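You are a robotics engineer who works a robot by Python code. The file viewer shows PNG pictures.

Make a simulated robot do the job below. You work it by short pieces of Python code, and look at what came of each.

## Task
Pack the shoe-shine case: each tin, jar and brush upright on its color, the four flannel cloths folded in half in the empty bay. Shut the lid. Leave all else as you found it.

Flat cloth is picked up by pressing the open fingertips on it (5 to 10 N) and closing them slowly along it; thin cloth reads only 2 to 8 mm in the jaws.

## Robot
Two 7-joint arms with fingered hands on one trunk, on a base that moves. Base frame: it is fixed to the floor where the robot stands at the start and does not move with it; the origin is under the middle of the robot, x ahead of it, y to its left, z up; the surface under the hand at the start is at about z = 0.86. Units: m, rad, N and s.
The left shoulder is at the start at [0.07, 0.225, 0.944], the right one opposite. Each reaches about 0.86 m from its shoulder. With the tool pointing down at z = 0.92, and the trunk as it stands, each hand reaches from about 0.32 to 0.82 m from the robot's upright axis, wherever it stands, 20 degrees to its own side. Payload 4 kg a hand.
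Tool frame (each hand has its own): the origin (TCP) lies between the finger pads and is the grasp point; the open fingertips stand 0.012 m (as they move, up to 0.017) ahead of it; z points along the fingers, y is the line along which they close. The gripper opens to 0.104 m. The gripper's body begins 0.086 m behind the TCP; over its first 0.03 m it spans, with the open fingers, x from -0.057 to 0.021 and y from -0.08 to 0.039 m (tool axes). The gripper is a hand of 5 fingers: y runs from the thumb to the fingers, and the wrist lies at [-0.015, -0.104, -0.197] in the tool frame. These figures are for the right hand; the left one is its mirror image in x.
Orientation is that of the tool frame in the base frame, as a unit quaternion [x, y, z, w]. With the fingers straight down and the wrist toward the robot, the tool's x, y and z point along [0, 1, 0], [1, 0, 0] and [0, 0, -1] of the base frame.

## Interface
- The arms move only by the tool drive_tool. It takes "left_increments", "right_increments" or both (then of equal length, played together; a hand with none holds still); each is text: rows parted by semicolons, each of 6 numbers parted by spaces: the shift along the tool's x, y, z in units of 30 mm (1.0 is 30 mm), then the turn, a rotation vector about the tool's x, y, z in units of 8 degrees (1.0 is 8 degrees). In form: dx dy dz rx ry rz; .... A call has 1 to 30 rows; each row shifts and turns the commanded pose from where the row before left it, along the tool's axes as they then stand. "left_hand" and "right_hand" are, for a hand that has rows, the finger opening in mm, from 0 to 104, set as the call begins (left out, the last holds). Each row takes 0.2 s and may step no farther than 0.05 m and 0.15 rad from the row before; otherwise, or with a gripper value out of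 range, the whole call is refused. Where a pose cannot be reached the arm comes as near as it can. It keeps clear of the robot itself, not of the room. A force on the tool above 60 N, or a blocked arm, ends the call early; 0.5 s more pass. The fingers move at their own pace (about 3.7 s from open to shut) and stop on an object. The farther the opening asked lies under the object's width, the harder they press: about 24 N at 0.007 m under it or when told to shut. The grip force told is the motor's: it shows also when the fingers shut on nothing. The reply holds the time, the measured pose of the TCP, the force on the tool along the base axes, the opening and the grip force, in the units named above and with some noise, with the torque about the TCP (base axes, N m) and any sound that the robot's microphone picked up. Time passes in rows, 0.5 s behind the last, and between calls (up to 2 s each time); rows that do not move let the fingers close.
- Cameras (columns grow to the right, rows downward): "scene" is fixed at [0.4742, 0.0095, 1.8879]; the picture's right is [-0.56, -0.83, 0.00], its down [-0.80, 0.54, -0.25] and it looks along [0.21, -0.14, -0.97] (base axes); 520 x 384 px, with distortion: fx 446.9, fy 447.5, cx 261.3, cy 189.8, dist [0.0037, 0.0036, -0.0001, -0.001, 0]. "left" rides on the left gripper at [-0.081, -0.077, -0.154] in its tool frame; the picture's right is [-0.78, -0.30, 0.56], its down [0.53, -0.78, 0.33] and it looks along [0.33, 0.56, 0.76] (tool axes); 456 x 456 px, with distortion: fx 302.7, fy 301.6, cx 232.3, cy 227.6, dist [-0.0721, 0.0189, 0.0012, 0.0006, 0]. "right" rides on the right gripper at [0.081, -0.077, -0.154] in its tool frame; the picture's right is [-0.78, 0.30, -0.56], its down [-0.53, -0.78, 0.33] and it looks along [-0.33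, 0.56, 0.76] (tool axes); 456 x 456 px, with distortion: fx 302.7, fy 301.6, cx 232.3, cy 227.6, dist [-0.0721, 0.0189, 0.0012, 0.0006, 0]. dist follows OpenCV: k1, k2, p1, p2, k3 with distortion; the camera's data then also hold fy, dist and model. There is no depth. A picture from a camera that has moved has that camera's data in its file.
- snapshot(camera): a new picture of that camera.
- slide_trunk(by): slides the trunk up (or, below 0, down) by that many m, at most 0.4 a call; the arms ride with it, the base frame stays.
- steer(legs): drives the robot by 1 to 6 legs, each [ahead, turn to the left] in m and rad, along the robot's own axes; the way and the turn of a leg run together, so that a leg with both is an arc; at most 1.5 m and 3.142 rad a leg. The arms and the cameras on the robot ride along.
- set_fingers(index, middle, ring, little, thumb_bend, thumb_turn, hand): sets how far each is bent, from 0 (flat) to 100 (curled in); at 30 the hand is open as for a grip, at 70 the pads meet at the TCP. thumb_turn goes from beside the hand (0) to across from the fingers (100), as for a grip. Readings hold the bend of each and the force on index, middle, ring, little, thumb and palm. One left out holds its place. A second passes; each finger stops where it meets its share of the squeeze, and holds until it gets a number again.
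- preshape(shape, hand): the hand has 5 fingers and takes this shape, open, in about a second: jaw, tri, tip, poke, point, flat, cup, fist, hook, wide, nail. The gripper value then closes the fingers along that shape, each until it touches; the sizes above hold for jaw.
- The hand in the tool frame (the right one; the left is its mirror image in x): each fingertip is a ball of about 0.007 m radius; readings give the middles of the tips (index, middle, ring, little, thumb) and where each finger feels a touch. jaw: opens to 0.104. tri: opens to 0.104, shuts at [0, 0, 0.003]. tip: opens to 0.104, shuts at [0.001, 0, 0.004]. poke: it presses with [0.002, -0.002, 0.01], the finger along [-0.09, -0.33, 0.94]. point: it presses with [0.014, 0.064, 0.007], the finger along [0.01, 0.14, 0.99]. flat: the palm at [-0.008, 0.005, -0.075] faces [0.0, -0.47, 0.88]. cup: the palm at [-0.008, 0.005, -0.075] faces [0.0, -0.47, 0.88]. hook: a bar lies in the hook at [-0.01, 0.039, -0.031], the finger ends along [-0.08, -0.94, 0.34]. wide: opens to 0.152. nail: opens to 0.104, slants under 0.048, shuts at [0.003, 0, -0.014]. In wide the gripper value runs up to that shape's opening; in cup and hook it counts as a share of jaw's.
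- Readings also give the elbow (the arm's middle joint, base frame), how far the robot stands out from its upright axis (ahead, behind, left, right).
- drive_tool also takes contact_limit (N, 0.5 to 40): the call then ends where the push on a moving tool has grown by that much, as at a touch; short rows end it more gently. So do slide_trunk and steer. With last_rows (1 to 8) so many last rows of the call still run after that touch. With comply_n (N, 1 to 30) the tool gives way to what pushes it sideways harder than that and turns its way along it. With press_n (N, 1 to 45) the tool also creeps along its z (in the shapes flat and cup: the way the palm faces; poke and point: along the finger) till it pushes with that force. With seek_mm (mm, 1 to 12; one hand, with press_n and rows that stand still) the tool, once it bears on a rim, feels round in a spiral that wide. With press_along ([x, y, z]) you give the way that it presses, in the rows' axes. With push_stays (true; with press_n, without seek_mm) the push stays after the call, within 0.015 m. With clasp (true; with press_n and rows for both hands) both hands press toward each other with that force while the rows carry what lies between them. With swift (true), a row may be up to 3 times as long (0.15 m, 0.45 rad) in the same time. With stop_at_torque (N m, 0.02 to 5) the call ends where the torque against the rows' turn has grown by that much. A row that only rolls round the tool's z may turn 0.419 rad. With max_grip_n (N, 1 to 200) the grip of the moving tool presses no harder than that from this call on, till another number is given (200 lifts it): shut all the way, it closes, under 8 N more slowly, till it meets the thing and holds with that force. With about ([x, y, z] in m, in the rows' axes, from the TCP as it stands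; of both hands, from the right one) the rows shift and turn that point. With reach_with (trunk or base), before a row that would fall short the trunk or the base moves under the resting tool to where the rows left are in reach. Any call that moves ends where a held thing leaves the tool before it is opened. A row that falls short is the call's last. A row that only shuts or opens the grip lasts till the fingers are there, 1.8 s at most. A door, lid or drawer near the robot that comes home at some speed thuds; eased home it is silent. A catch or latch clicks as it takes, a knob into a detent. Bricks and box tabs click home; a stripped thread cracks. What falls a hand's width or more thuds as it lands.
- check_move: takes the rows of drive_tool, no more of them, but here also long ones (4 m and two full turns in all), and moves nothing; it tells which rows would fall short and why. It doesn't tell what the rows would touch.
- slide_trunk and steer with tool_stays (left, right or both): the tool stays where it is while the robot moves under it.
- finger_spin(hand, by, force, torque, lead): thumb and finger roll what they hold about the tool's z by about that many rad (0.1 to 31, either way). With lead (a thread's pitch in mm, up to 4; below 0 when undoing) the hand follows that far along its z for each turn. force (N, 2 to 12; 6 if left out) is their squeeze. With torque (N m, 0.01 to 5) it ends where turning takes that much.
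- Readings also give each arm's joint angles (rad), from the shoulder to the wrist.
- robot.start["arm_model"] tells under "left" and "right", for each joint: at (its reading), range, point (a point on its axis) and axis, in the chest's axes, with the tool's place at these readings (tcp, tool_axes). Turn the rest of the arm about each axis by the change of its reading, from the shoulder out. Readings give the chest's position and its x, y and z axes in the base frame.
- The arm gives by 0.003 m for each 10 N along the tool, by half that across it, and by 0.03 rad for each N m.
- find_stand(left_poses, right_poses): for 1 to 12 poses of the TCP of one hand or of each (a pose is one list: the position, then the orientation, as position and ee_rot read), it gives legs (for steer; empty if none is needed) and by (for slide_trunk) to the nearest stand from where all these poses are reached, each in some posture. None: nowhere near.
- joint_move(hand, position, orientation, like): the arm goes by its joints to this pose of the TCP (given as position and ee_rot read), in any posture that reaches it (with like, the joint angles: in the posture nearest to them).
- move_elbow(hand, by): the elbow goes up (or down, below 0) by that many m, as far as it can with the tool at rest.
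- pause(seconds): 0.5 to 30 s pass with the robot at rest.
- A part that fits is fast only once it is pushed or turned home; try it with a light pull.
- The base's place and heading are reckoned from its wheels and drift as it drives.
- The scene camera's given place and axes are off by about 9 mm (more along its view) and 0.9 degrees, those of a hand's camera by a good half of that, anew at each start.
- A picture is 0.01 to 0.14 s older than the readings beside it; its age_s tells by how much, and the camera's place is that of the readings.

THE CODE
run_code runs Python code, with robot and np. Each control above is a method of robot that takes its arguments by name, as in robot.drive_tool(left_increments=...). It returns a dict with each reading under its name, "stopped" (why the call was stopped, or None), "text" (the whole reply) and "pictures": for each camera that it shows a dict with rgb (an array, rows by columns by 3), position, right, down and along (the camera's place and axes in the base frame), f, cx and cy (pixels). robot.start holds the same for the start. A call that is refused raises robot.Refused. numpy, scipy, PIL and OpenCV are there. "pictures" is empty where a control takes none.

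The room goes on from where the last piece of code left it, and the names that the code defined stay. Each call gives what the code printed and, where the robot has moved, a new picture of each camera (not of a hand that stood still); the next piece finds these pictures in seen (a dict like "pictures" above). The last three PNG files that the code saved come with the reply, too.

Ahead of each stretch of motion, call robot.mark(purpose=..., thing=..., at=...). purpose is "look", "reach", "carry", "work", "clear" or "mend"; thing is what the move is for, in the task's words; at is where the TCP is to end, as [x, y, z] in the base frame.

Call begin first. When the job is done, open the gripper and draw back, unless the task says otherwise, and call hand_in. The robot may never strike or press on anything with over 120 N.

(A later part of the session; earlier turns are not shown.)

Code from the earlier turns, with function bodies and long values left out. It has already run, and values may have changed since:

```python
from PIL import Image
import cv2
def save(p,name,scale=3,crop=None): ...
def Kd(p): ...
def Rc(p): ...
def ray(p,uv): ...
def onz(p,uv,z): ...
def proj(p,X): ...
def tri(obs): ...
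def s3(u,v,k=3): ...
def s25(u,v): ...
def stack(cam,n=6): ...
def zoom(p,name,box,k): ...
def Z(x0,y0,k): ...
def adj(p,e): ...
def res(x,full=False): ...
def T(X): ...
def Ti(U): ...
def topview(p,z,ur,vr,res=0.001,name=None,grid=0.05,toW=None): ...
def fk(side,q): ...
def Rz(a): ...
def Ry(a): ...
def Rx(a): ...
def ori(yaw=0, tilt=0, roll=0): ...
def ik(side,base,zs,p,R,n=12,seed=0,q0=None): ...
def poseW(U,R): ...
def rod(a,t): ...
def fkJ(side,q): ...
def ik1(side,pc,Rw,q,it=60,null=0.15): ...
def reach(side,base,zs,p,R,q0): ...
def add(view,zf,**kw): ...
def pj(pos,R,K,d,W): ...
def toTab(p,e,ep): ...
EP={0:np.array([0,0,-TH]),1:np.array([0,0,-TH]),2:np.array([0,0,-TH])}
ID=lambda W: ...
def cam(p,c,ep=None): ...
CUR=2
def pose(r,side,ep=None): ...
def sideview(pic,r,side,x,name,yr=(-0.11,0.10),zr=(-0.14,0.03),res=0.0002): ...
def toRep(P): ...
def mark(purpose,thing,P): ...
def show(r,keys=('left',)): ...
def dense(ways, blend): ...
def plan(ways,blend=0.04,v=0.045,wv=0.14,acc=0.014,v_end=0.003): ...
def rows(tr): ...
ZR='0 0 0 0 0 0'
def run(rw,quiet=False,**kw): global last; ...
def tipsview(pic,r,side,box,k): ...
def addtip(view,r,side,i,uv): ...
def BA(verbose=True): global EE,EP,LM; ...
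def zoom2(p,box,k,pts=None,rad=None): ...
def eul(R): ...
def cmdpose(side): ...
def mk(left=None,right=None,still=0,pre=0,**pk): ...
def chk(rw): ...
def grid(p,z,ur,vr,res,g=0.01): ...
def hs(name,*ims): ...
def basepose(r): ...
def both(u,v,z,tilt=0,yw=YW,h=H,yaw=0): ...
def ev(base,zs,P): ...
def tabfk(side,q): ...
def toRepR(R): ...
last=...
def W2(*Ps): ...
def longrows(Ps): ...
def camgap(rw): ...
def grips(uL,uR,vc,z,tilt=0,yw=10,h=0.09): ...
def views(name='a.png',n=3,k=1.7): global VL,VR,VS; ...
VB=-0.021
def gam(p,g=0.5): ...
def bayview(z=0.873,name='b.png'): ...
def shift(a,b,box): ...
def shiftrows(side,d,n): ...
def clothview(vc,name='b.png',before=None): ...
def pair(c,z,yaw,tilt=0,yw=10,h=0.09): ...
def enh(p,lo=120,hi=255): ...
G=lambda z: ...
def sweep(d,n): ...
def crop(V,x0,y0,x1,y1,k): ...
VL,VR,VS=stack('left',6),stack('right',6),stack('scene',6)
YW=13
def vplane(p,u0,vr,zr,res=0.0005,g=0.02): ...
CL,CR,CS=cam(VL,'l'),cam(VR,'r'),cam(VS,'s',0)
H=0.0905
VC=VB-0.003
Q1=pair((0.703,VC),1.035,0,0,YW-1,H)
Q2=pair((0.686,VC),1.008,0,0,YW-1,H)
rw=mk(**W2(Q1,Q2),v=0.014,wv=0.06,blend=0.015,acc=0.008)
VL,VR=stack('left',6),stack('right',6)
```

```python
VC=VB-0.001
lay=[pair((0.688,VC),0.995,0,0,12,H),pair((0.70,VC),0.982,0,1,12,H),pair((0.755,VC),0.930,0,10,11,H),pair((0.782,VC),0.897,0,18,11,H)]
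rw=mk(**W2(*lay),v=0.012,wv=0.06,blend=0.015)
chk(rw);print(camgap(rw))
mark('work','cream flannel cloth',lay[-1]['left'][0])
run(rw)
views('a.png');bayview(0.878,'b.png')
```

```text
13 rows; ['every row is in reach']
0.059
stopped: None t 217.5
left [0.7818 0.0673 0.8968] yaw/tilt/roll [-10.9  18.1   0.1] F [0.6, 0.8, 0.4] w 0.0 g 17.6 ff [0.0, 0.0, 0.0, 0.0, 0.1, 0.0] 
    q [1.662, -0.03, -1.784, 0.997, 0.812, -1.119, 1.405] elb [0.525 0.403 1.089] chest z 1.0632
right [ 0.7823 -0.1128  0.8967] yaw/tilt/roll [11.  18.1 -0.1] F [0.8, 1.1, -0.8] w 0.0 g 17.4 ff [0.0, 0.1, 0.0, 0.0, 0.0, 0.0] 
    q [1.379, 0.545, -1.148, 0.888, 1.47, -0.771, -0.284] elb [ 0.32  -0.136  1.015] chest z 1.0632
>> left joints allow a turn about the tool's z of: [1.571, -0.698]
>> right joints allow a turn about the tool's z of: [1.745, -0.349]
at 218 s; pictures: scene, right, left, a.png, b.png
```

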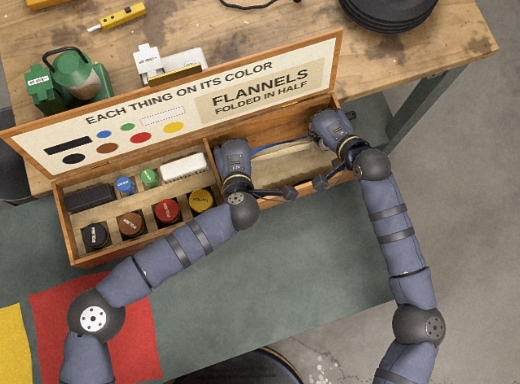

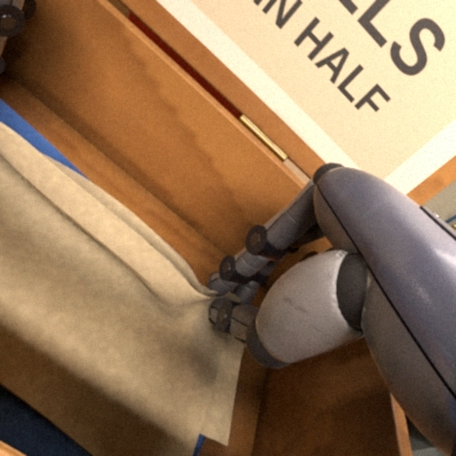

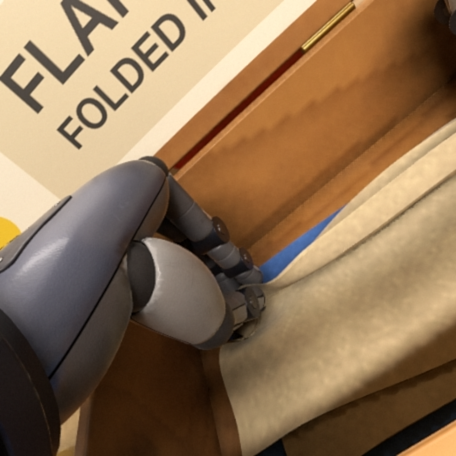

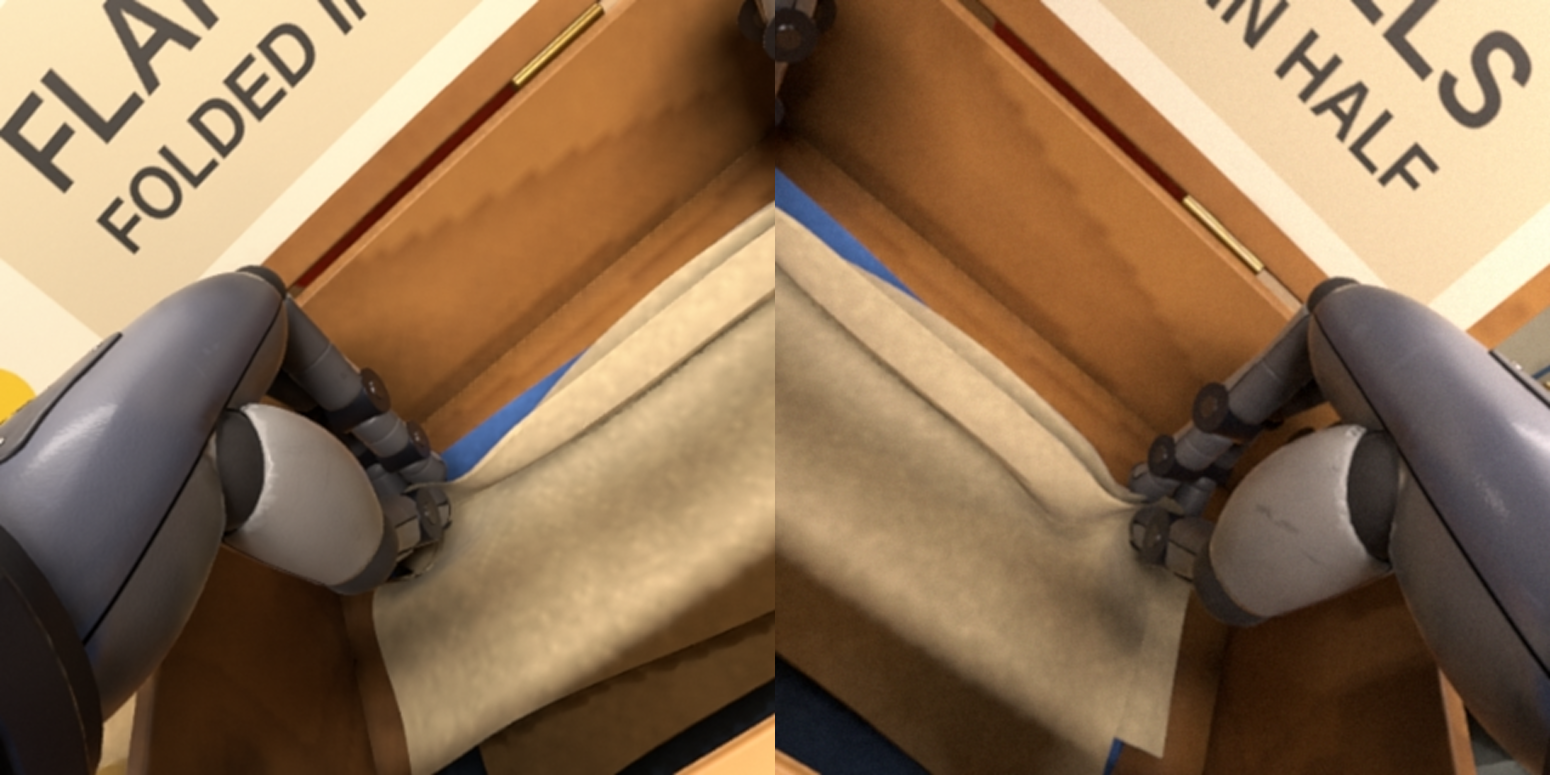

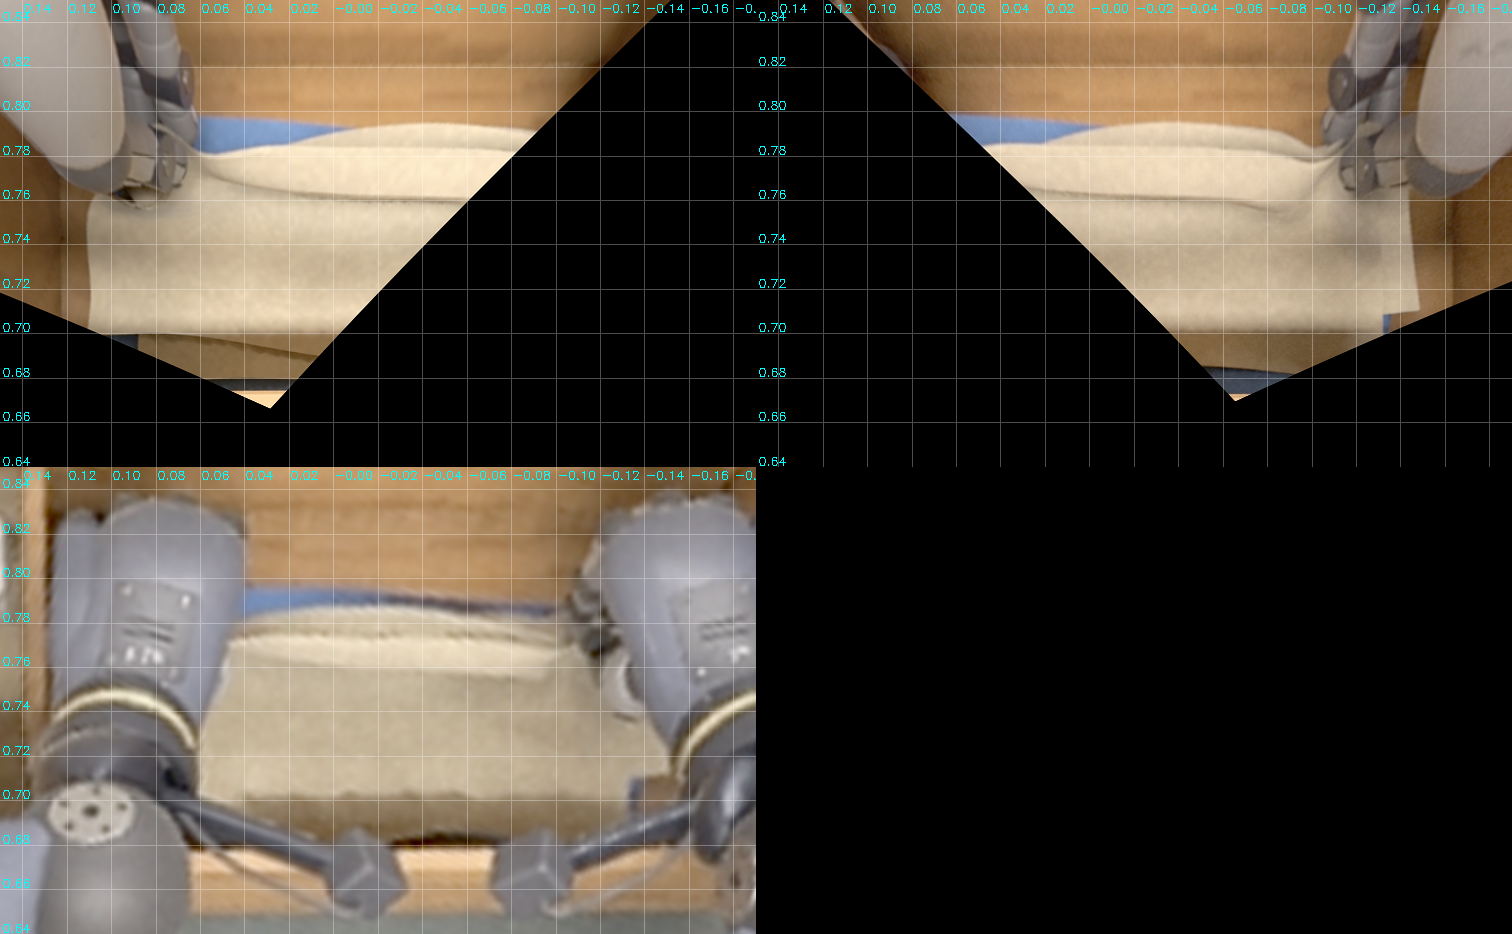

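```python
A=pair((0.778,VC),0.897,0,18,11,H);B=pair((0.778,VC),0.928,0,17,11,H)
mark('clear','cream flannel cloth',B['left'][0])
rw=mk(**W2(A),v=0.002);rw={s:x+[ZR]*(4-len(x)) for s,x in rw.items()}
print(len(rw['left']))
run(rw,quiet=True,left_hand=20,right_hand=20)
rw=mk(**W2(B),v=0.01)
run(rw)
views('a.png');bayview(0.878,'b.png')
```

```text
4
stopped: None t 220.2
left [0.7779 0.0683 0.9277] yaw/tilt/roll [-10.8  17.   -0.1] F [0.1, -1.1, -1.5] w 0.0202 g 0.1 ff [0.1, 0.0, 0.1, 0.0, 0.0, 0.0] 
    q [1.714, -0.023, -1.758, 1.005, 0.88, -1.15, 1.358] elb [0.524 0.406 1.107] chest z 1.0635
right [ 0.7782 -0.1123  0.9282] yaw/tilt/roll [11.  16.8 -0. ] F [2.9, 0.3, -1.4] w 0.0197 g 0.0 ff [0.0, 0.0, 0.0, 0.1, 0.0, 0.0] 
    q [1.433, 0.548, -1.141, 0.897, 1.459, -0.848, -0.253] elb [ 0.321 -0.138  1.032] chest z 1.0635
>> left joints allow a turn about the tool's z of: [1.571, -0.698]
>> right joints allow a turn about the tool's z of: [1.745, -0.524]
at 220 s; pictures: scene, right, left, a.png, b.png
```

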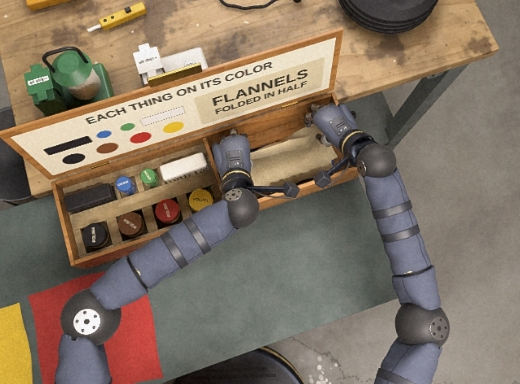

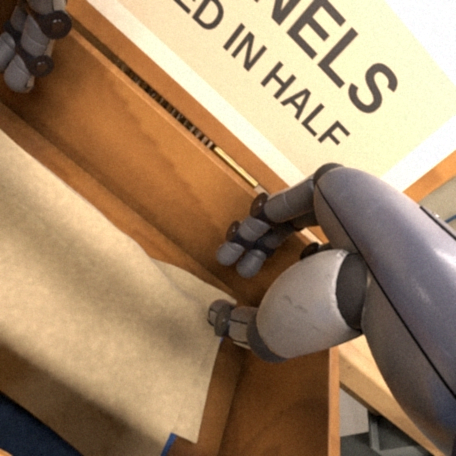

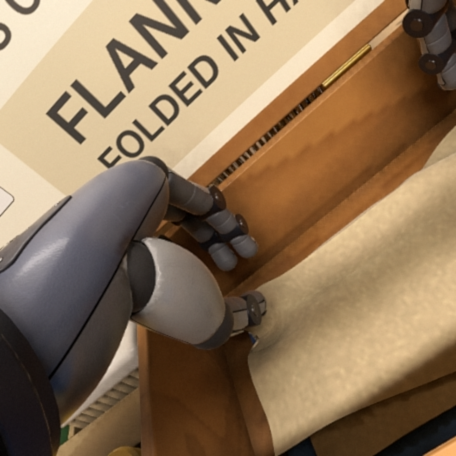

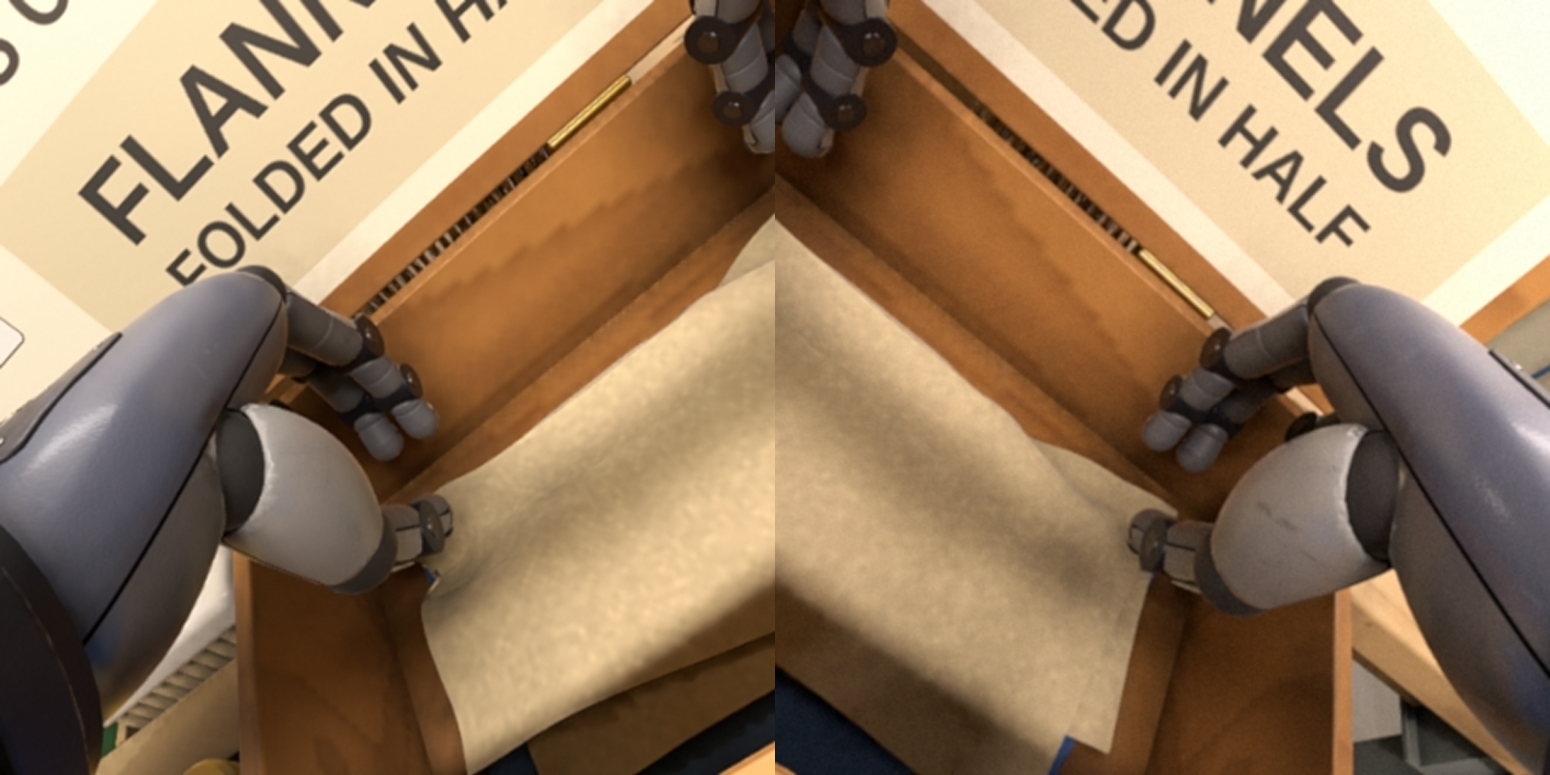

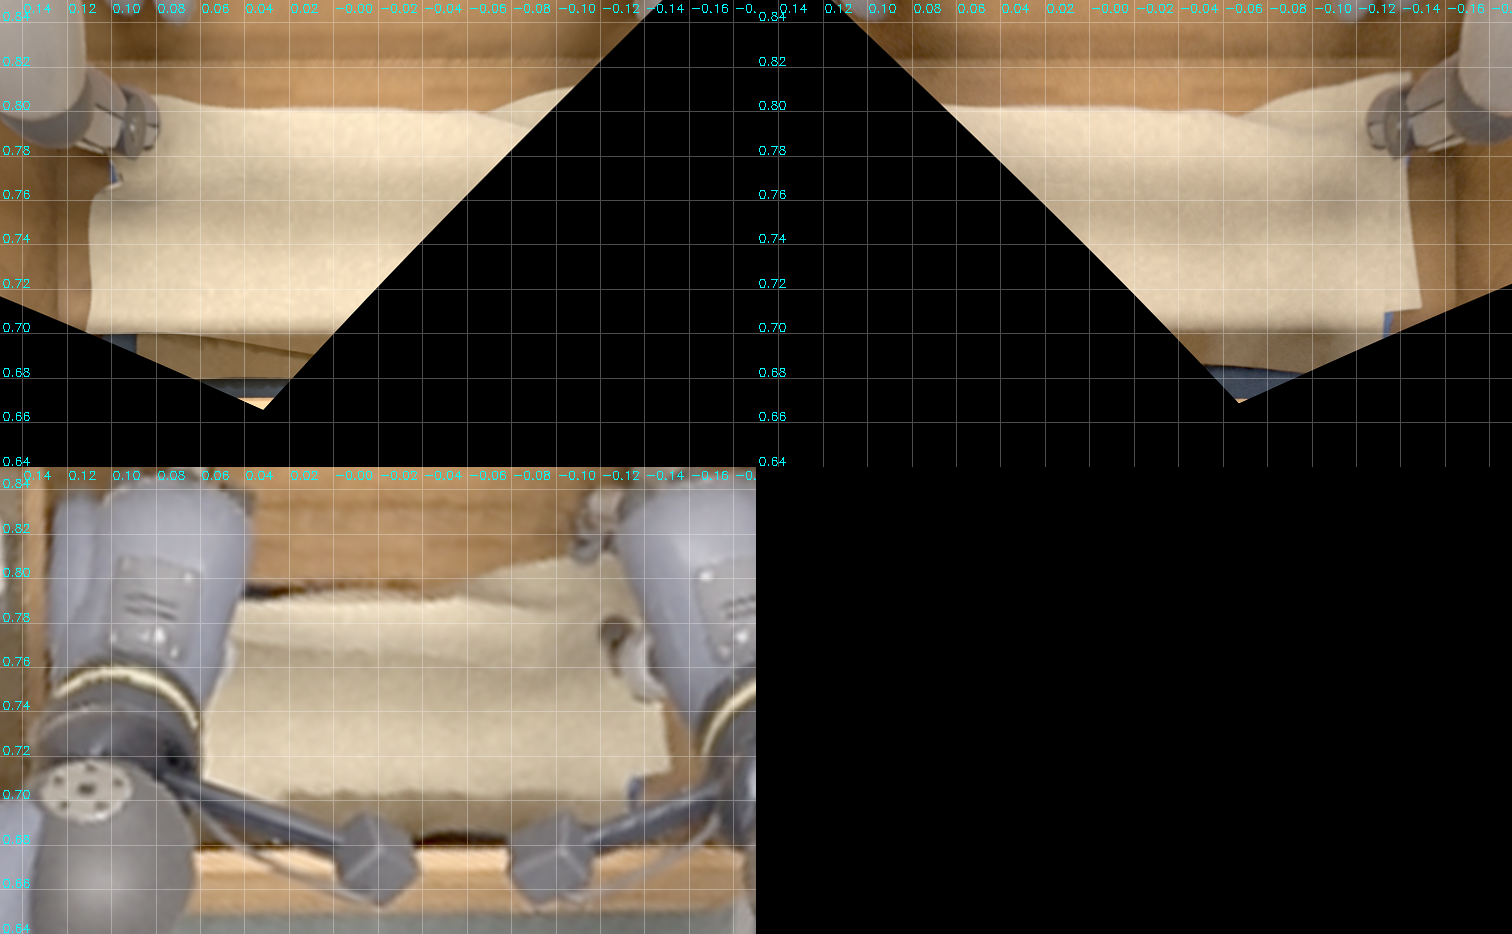

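```python
print(EP,CUR,basepose(last))
hs('b.png',grid(cam(VS,'s',0),0.8615,(0.34,0.68),(0.33,0.93),0.0005,0.02))
```

```text
{0: array([-0.0023,  0.0037,  0.2558]), 1: array([0.0006, 0.0007, 0.2642]), 2: array([-0.0078,  0.0083,  0.2398])} 2 [  0.0835   0.3302 -16.6817]
at 220 s; pictures: b.png
```

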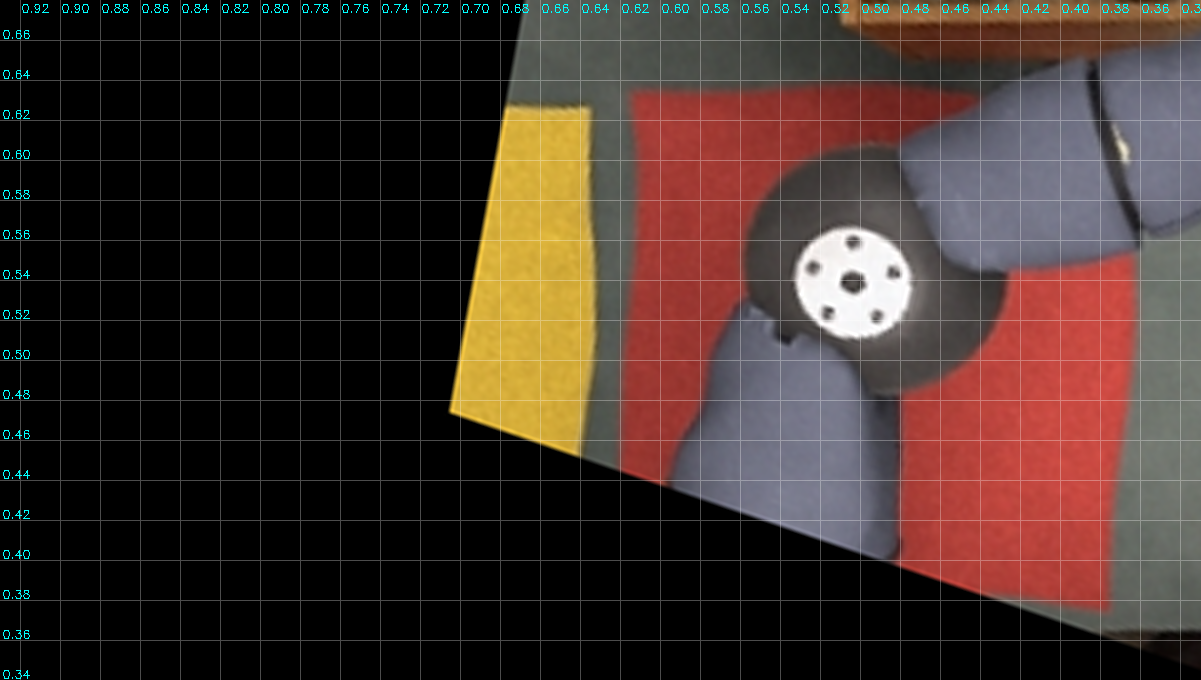

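```python
qn={s:np.array(last[s+'_joint angles']) for s in ('left','right')}
b0=basepose(last);zs=last['chest position'][2]
for hd in (-10,-5,0,5,10,15,20):
    print('red',hd,ev([b0[0],b0[1],hd],zs,pair((0.505,0.493),0.872,-1.85,1.5,10,0.09)),'||',ev([b0[0],b0[1],hd],zs,pair((0.48,0.493),0.872,-1.85,1.5,10,0.09)))
for hd in (15,20,25,30,35,40):
    print('yel',hd,ev([b0[0],b0[1],hd],zs,pair((0.505,0.762),0.872,0,1.5,10,0.09)),'||',ev([b0[0],b0[1],hd],zs,pair((0.505,0.762),1.02,0,0,10,0.09)))
```

```text
red -10 l e0.013 m0.02 j4 elz1.07 | r e0.000 m0.37 j2 elz1.11 || l e0.032 m0.02 j4 elz1.07 | r e0.000 m0.36 j2 elz1.13
red -5 l e0.001 m0.02 j4 elz1.06 | r e0.000 m0.46 j2 elz1.12 || l e0.020 m0.02 j4 elz1.07 | r e0.000 m0.43 j2 elz1.13
red 0 l e0.000 m0.07 j4 elz1.06 | r e0.000 m0.44 j4 elz1.13 || l e0.007 m0.02 j4 elz1.06 | r e0.000 m0.38 j4 elz1.14
red 5 l e0.000 m0.14 j4 elz1.06 | r e0.000 m0.37 j4 elz1.13 || l e0.000 m0.05 j4 elz1.06 | r e0.000 m0.32 j4 elz1.15
red 10 l e0.000 m0.20 j4 elz1.05 | r e0.000 m0.31 j4 elz1.14 || l e0.000 m0.12 j4 elz1.06 | r e0.000 m0.25 j4 elz1.15
red 15 l e0.000 m0.27 j4 elz1.05 | r e0.000 m0.24 j4 elz1.14 || l e0.000 m0.19 j4 elz1.06 | r e0.000 m0.19 j4 elz1.16
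red 20 l e0.000 m0.35 j4 elz1.05 | r e0.000 m0.17 j4 elz1.14 || l e0.000 m0.26 j4 elz1.05 | r e0.000 m0.12 j4 elz1.16
yel 15 l e0.000 m0.77 j4 elz1.06 | r e0.000 m0.05 j2 elz1.09 || l e0.000 m0.67 j6 elz1.09 | r e0.000 m0.04 j2 elz1.20
yel 20 l e0.000 m0.84 j4 elz1.05 | r e0.000 m0.16 j2 elz1.10 || l e0.000 m0.68 j6 elz1.10 | r e0.000 m0.15 j2 elz1.21
yel 25 l e0.000 m0.91 j4 elz1.04 | r e0.000 m0.27 j2 elz1.11 || l e0.000 m0.70 j6 elz1.10 | r e0.000 m0.26 j2 elz1.22
yel 30 l e0.000 m0.99 j4 elz1.04 | r e0.000 m0.37 j2 elz1.12 || l e0.000 m0.70 j6 elz1.10 | r e0.000 m0.37 j2 elz1.23
yel 35 l e0.000 m0.99 j6 elz1.04 | r e0.000 m0.38 j6 elz1.13 || l e0.000 m0.70 j6 elz1.11 | r e0.000 m0.38 j6 elz1.23
yel 40 l e0.000 m0.97 j6 elz1.03 | r e0.000 m0.36 j6 elz1.13 || l e0.000 m0.70 j6 elz1.11 | r e0.000 m0.37 j6 elz1.24
at 220 s; pictures: none, as the robot has not moved
```

```python
def preturn(P,turn):
    b=basepose(last);c=np.array([b[0],b[1],0]);G=Rz(-turn)
    return {s:(G@(p-c)+c,G@R) for s,(p,R) in P.items()}
TURN=24.5
T=preturn(pair((0.505,0.493),0.965,-1.85,0,10,0.09),TURN)
print(T['left'][0],T['right'][0])
C1=pair((0.75,VC),1.0,0,10,10,0.09);C2=pair((0.61,0.11),1.025,-8,2,10,0.09)
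rw=mk(**W2(C1,C2,T),v=0.04,wv=0.11,blend=0.05)
chk(rw);print(camgap(rw))
```

```text
[0.5745 0.3842 0.965 ] [0.4946 0.2229 0.965 ]
16 rows; ['every row is in reach']
0.049
at 220 s; pictures: scene
```

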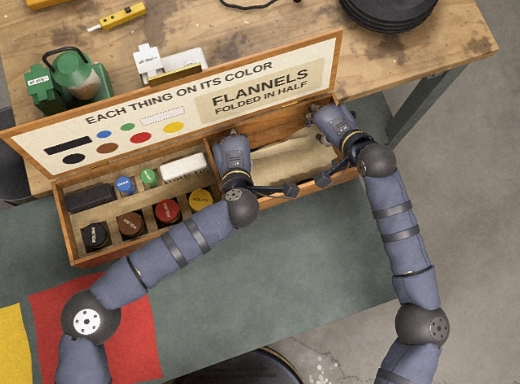

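```python
mark('reach','red flannel cloth',T['left'][0])
run(rw,quiet=True)
print(last['stopped'])
VBAY=(stack('scene',4))
mark('reach','red flannel cloth',[0.508,0.583,0.965])
last=robot.steer(legs=[[0,float(np.radians(TURN))]])
show(last,('left','right'));print(basepose(last))
views('a.png');clothview(0.493,'b.png')
Image.fromarray(grid(cam(gam(VS,.6),'s',0),0.878,(0.64,0.85),(-0.19,0.15),0.0003,0.02)).save('c.png')
```

```text
None
stopped: None t 225.5
left [0.5121 0.5749 0.9648] yaw/tilt/roll [-12.3   0.1  -0.2] F [1.9, 2.0, 0.2] w 0.0202 g 0.0 ff [0.0, 0.0, 0.1, 0.0, 0.0, 0.1] 
    q [1.852, 1.131, -1.517, 2.281, 1.382, -1.288, 0.873] elb [0.245 0.869 1.109] chest z 1.0636
right [0.5038 0.3952 0.9648] yaw/tilt/roll [7.6 0.1 0.1] F [2.1, 0.7, -1.2] w 0.0197 g 0.0 ff [0.1, 0.1, 0.1, 0.1, 0.0, 0.1] 
    q [1.845, 0.311, -1.477, 2.128, 1.253, -1.73, 1.766] elb [0.499 0.072 1.152] chest z 1.0636
[0.0828 0.3289 6.9241]
at 226 s; pictures: scene, right, left, a.png, b.png, c.png
```

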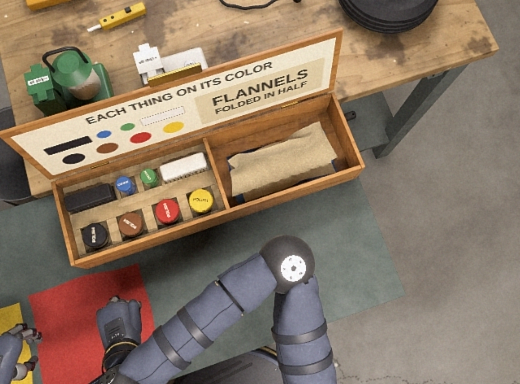

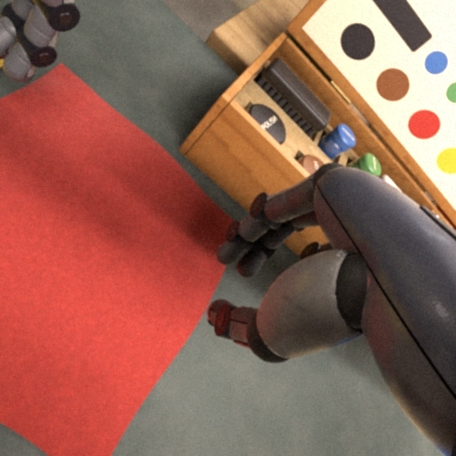

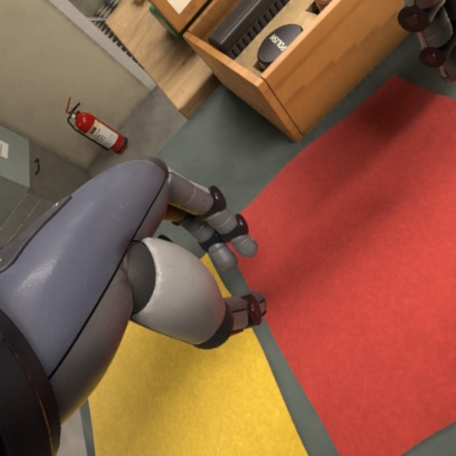

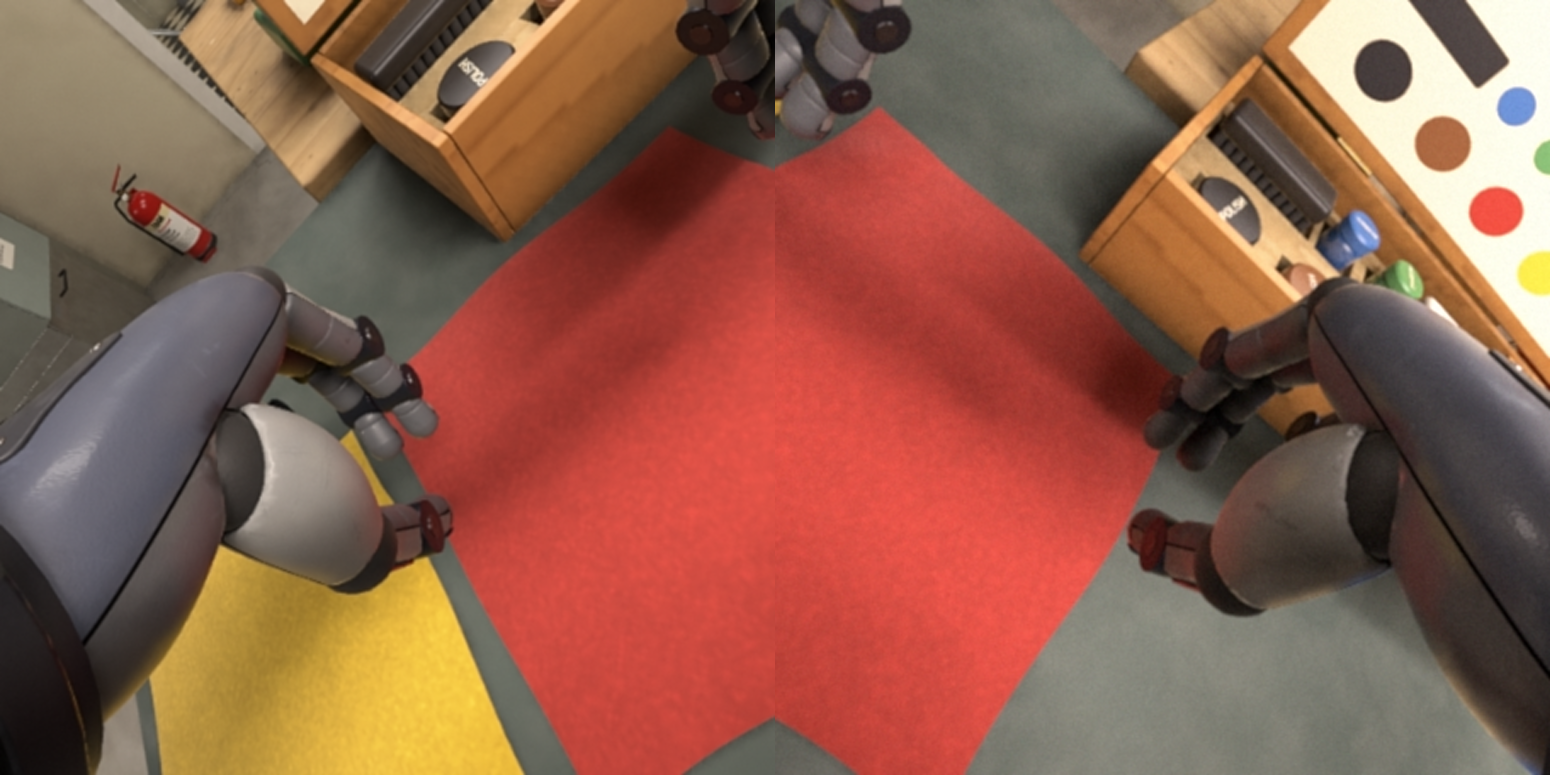

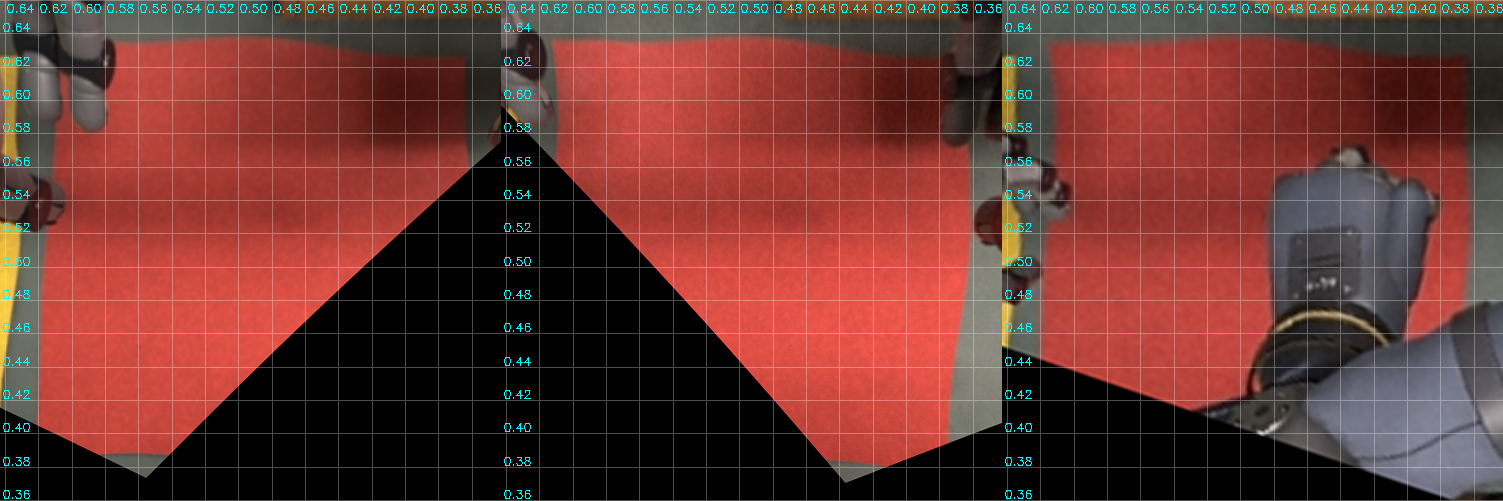

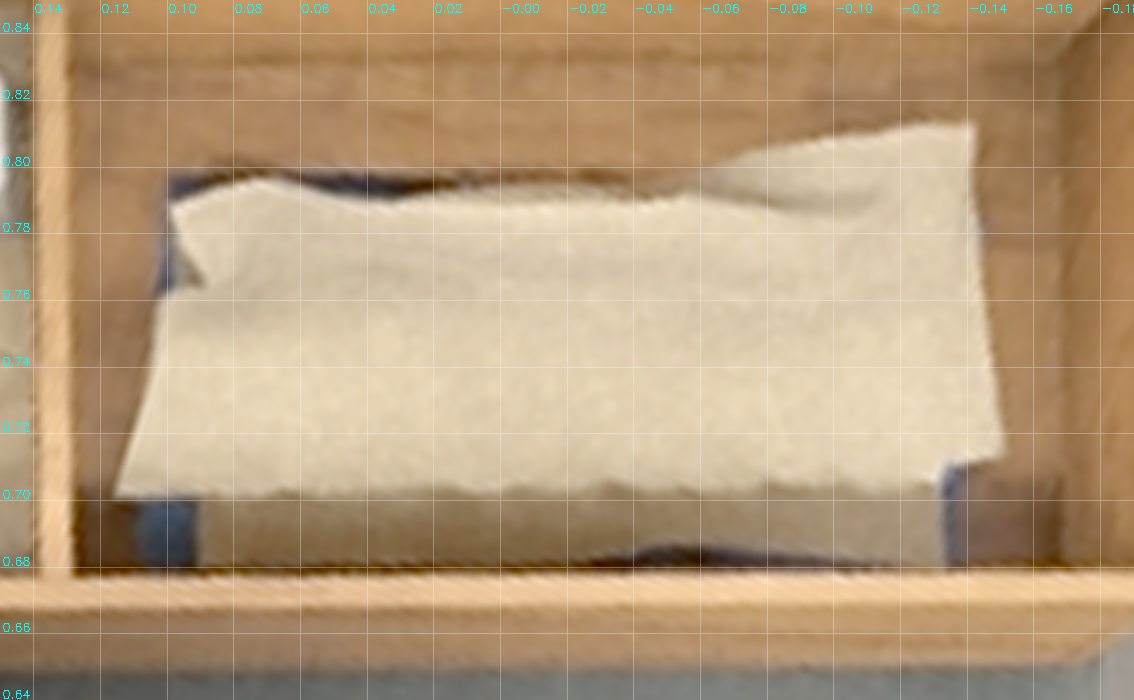

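```python
G=pair((0.507,0.492),0.8745,-2.5,1.0,9,0.091)
rw=mk(**W2(G),v=0.018,wv=0.06,pre=0)
chk(rw);print(camgap(rw))
mark('reach','red flannel cloth',G['left'][0])
run(rw,quiet=True,left_hand=50,right_hand=50)
run({'left':[ZR]*6,'right':[ZR]*6},press_n=7.5)
print(last['left_fingertips'],last['right_fingertips'],last['left_mean force'],last['right_mean force'])
views('a.png');clothview(0.493,'b.png')
```

```text
7 rows; ['every row is in reach']
0.05
stopped: None t 229.2
left [0.5105 0.5822 0.8719] yaw/tilt/roll [-11.7   0.7   0.1] F [2.5, 0.5, 6.1] w 0.0497 g 0.0 ff [0.0, 0.0, 0.1, 0.0, 0.0, 0.0] 
    q [1.628, 1.185, -1.623, 2.347, 1.059, -1.138, 0.962] elb [0.236 0.876 1.072] chest z 1.0644
right [0.5027 0.4008 0.8724] yaw/tilt/roll [6.4 0.9 0.1] F [1.7, -1.2, 6.2] w 0.0504 g 0.0 ff [0.1, 0.1, 0.1, 0.1, 0.0, 0.1] 
    q [1.691, 0.271, -1.662, 2.168, 1.011, -1.674, 1.899] elb [0.511 0.086 1.102] chest z 1.0644
>> left joints allow a turn about the tool's z of: [3.84, -1.92]
>> right joints allow a turn about the tool's z of: [1.571, -4.538]
[[-0.0088, 0.0322, 0.0032], [0.0087, 0.0319, 0.0042], [0.0246, -0.0069, -0.0554], [0.0367, -0.0082, -0.0619], [0.0003, -0.0322, 0.0028]] [[0.0094, 0.0317, 0.0039], [-0.009, 0.0321, 0.0044], [-0.0248, -0.0074, -0.0548], [-0.0363, -0.0089, -0.0615], [-0.0001, -0.0325, 0.0034]] [1.93, 0.09, 5.53] [1.38, -0.24, 6.22]
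at 229 s; pictures: scene, right, left, a.png, b.png
```

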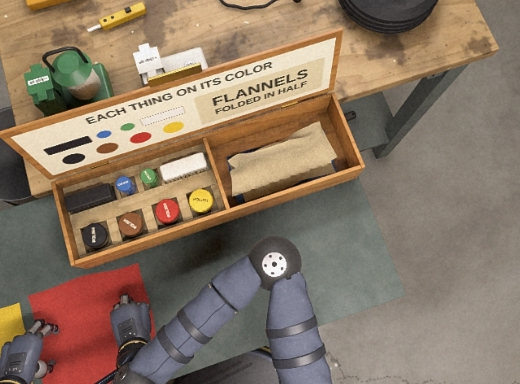

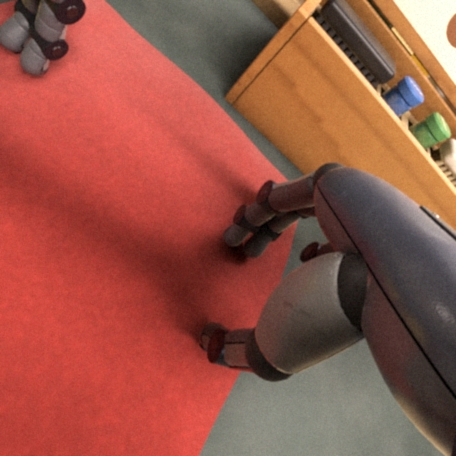

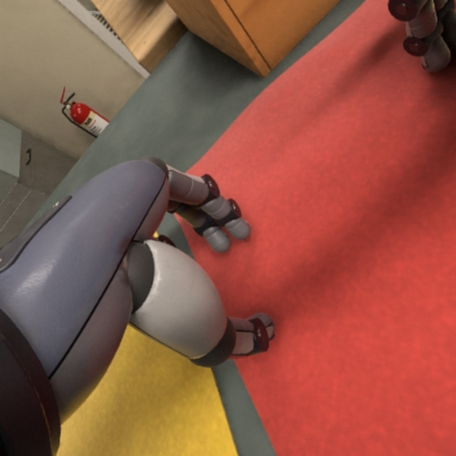

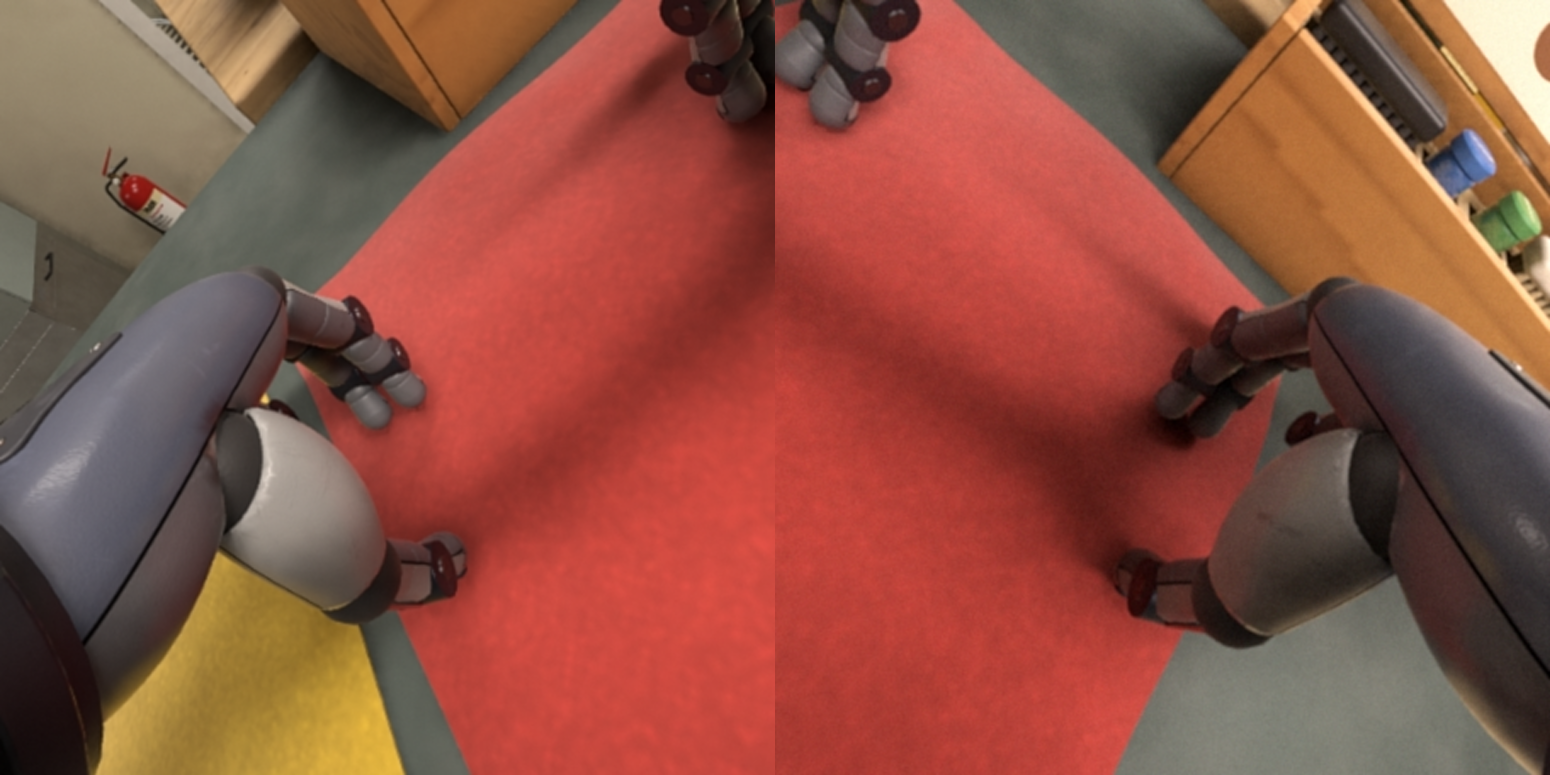

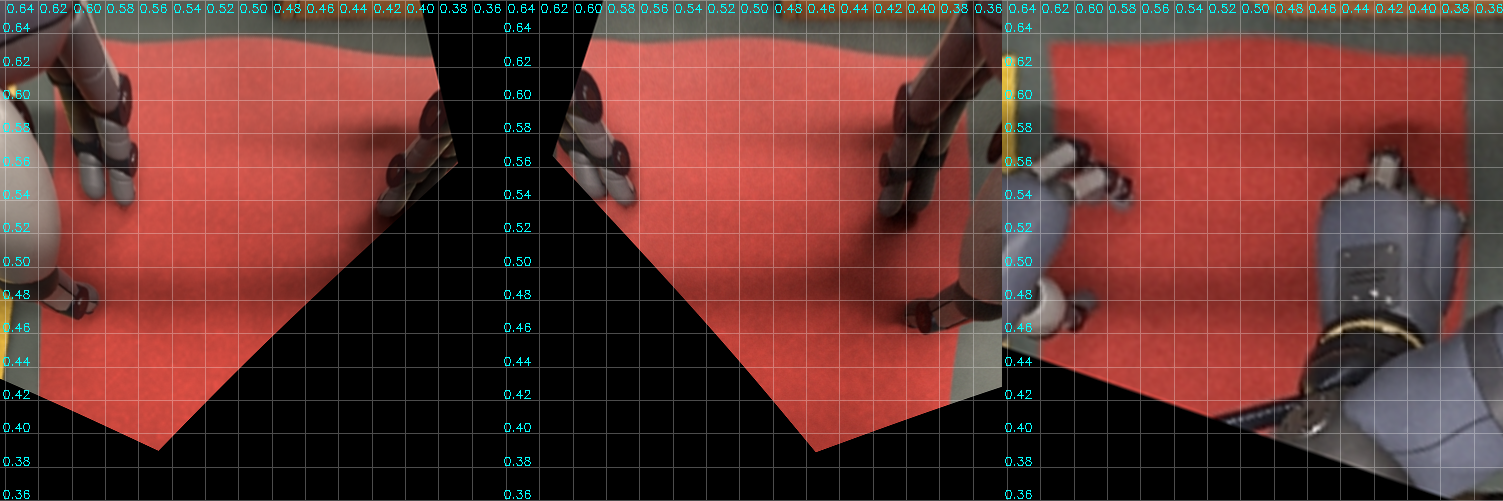

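```python
def shift2(d,n,still=1): return {s:shiftrows(s,d,n)+[ZR]*still for s in ('left','right')}
mark('work','red flannel cloth',G['left'][0]+[-0.011,0,0])
run(shift2([-0.011,0,0],5,1),left_hand=26,right_hand=26,press_n=8.5,max_grip_n=18)
print(last['left_fingertips'],last['right_fingertips'])
views('a.png');clothview(0.493,'b.png')
```

```text
stopped: stopped in row 5 (left hand): the held thing left the tool; the commanded pose is now the measured one t 230.6
left [0.5052 0.5826 0.8698] yaw/tilt/roll [-11.6   0.9  -0. ] F [1.6, 0.0, -0.4] w 0.0173 g 15.7 ff [0.1, 0.0, 0.0, 0.1, 0.0, 0.0] 
    q [1.621, 1.201, -1.623, 2.37, 1.049, -1.138, 0.972] elb [0.231 0.878 1.07 ] chest z 1.0643
right [0.4973 0.4011 0.8703] yaw/tilt/roll [6.4 1.  0.3] F [0.6, 2.3, 2.6] w 0.0163 g 17.6 ff [0.1, 0.1, 0.1, 0.1, 0.1, 0.0] 
    q [1.686, 0.264, -1.663, 2.185, 1.004, -1.688, 1.922] elb [0.511 0.089 1.1  ] chest z 1.0643
>> left joints allow a turn about the tool's z of: [3.84, -1.92]
>> right joints allow a turn about the tool's z of: [1.222, -4.538]
>> stopped in row 5 (left hand): the held thing left the tool; the commanded pose is now the measured one
[[-0.0073, 0.0117, 0.0024], [0.0081, 0.0098, 0.0005], [0.0251, -0.0066, -0.0599], [0.0357, -0.0077, -0.0646], [-0.0022, 0.0002, -0.0029]] [[0.0078, 0.011, 0.002], [-0.0092, 0.0111, 0.0012], [-0.0251, -0.007, -0.0624], [-0.036, -0.0072, -0.068], [0.0021, -0.0026, -0.0015]]
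at 231 s; pictures: scene, right, left, a.png, b.png
```

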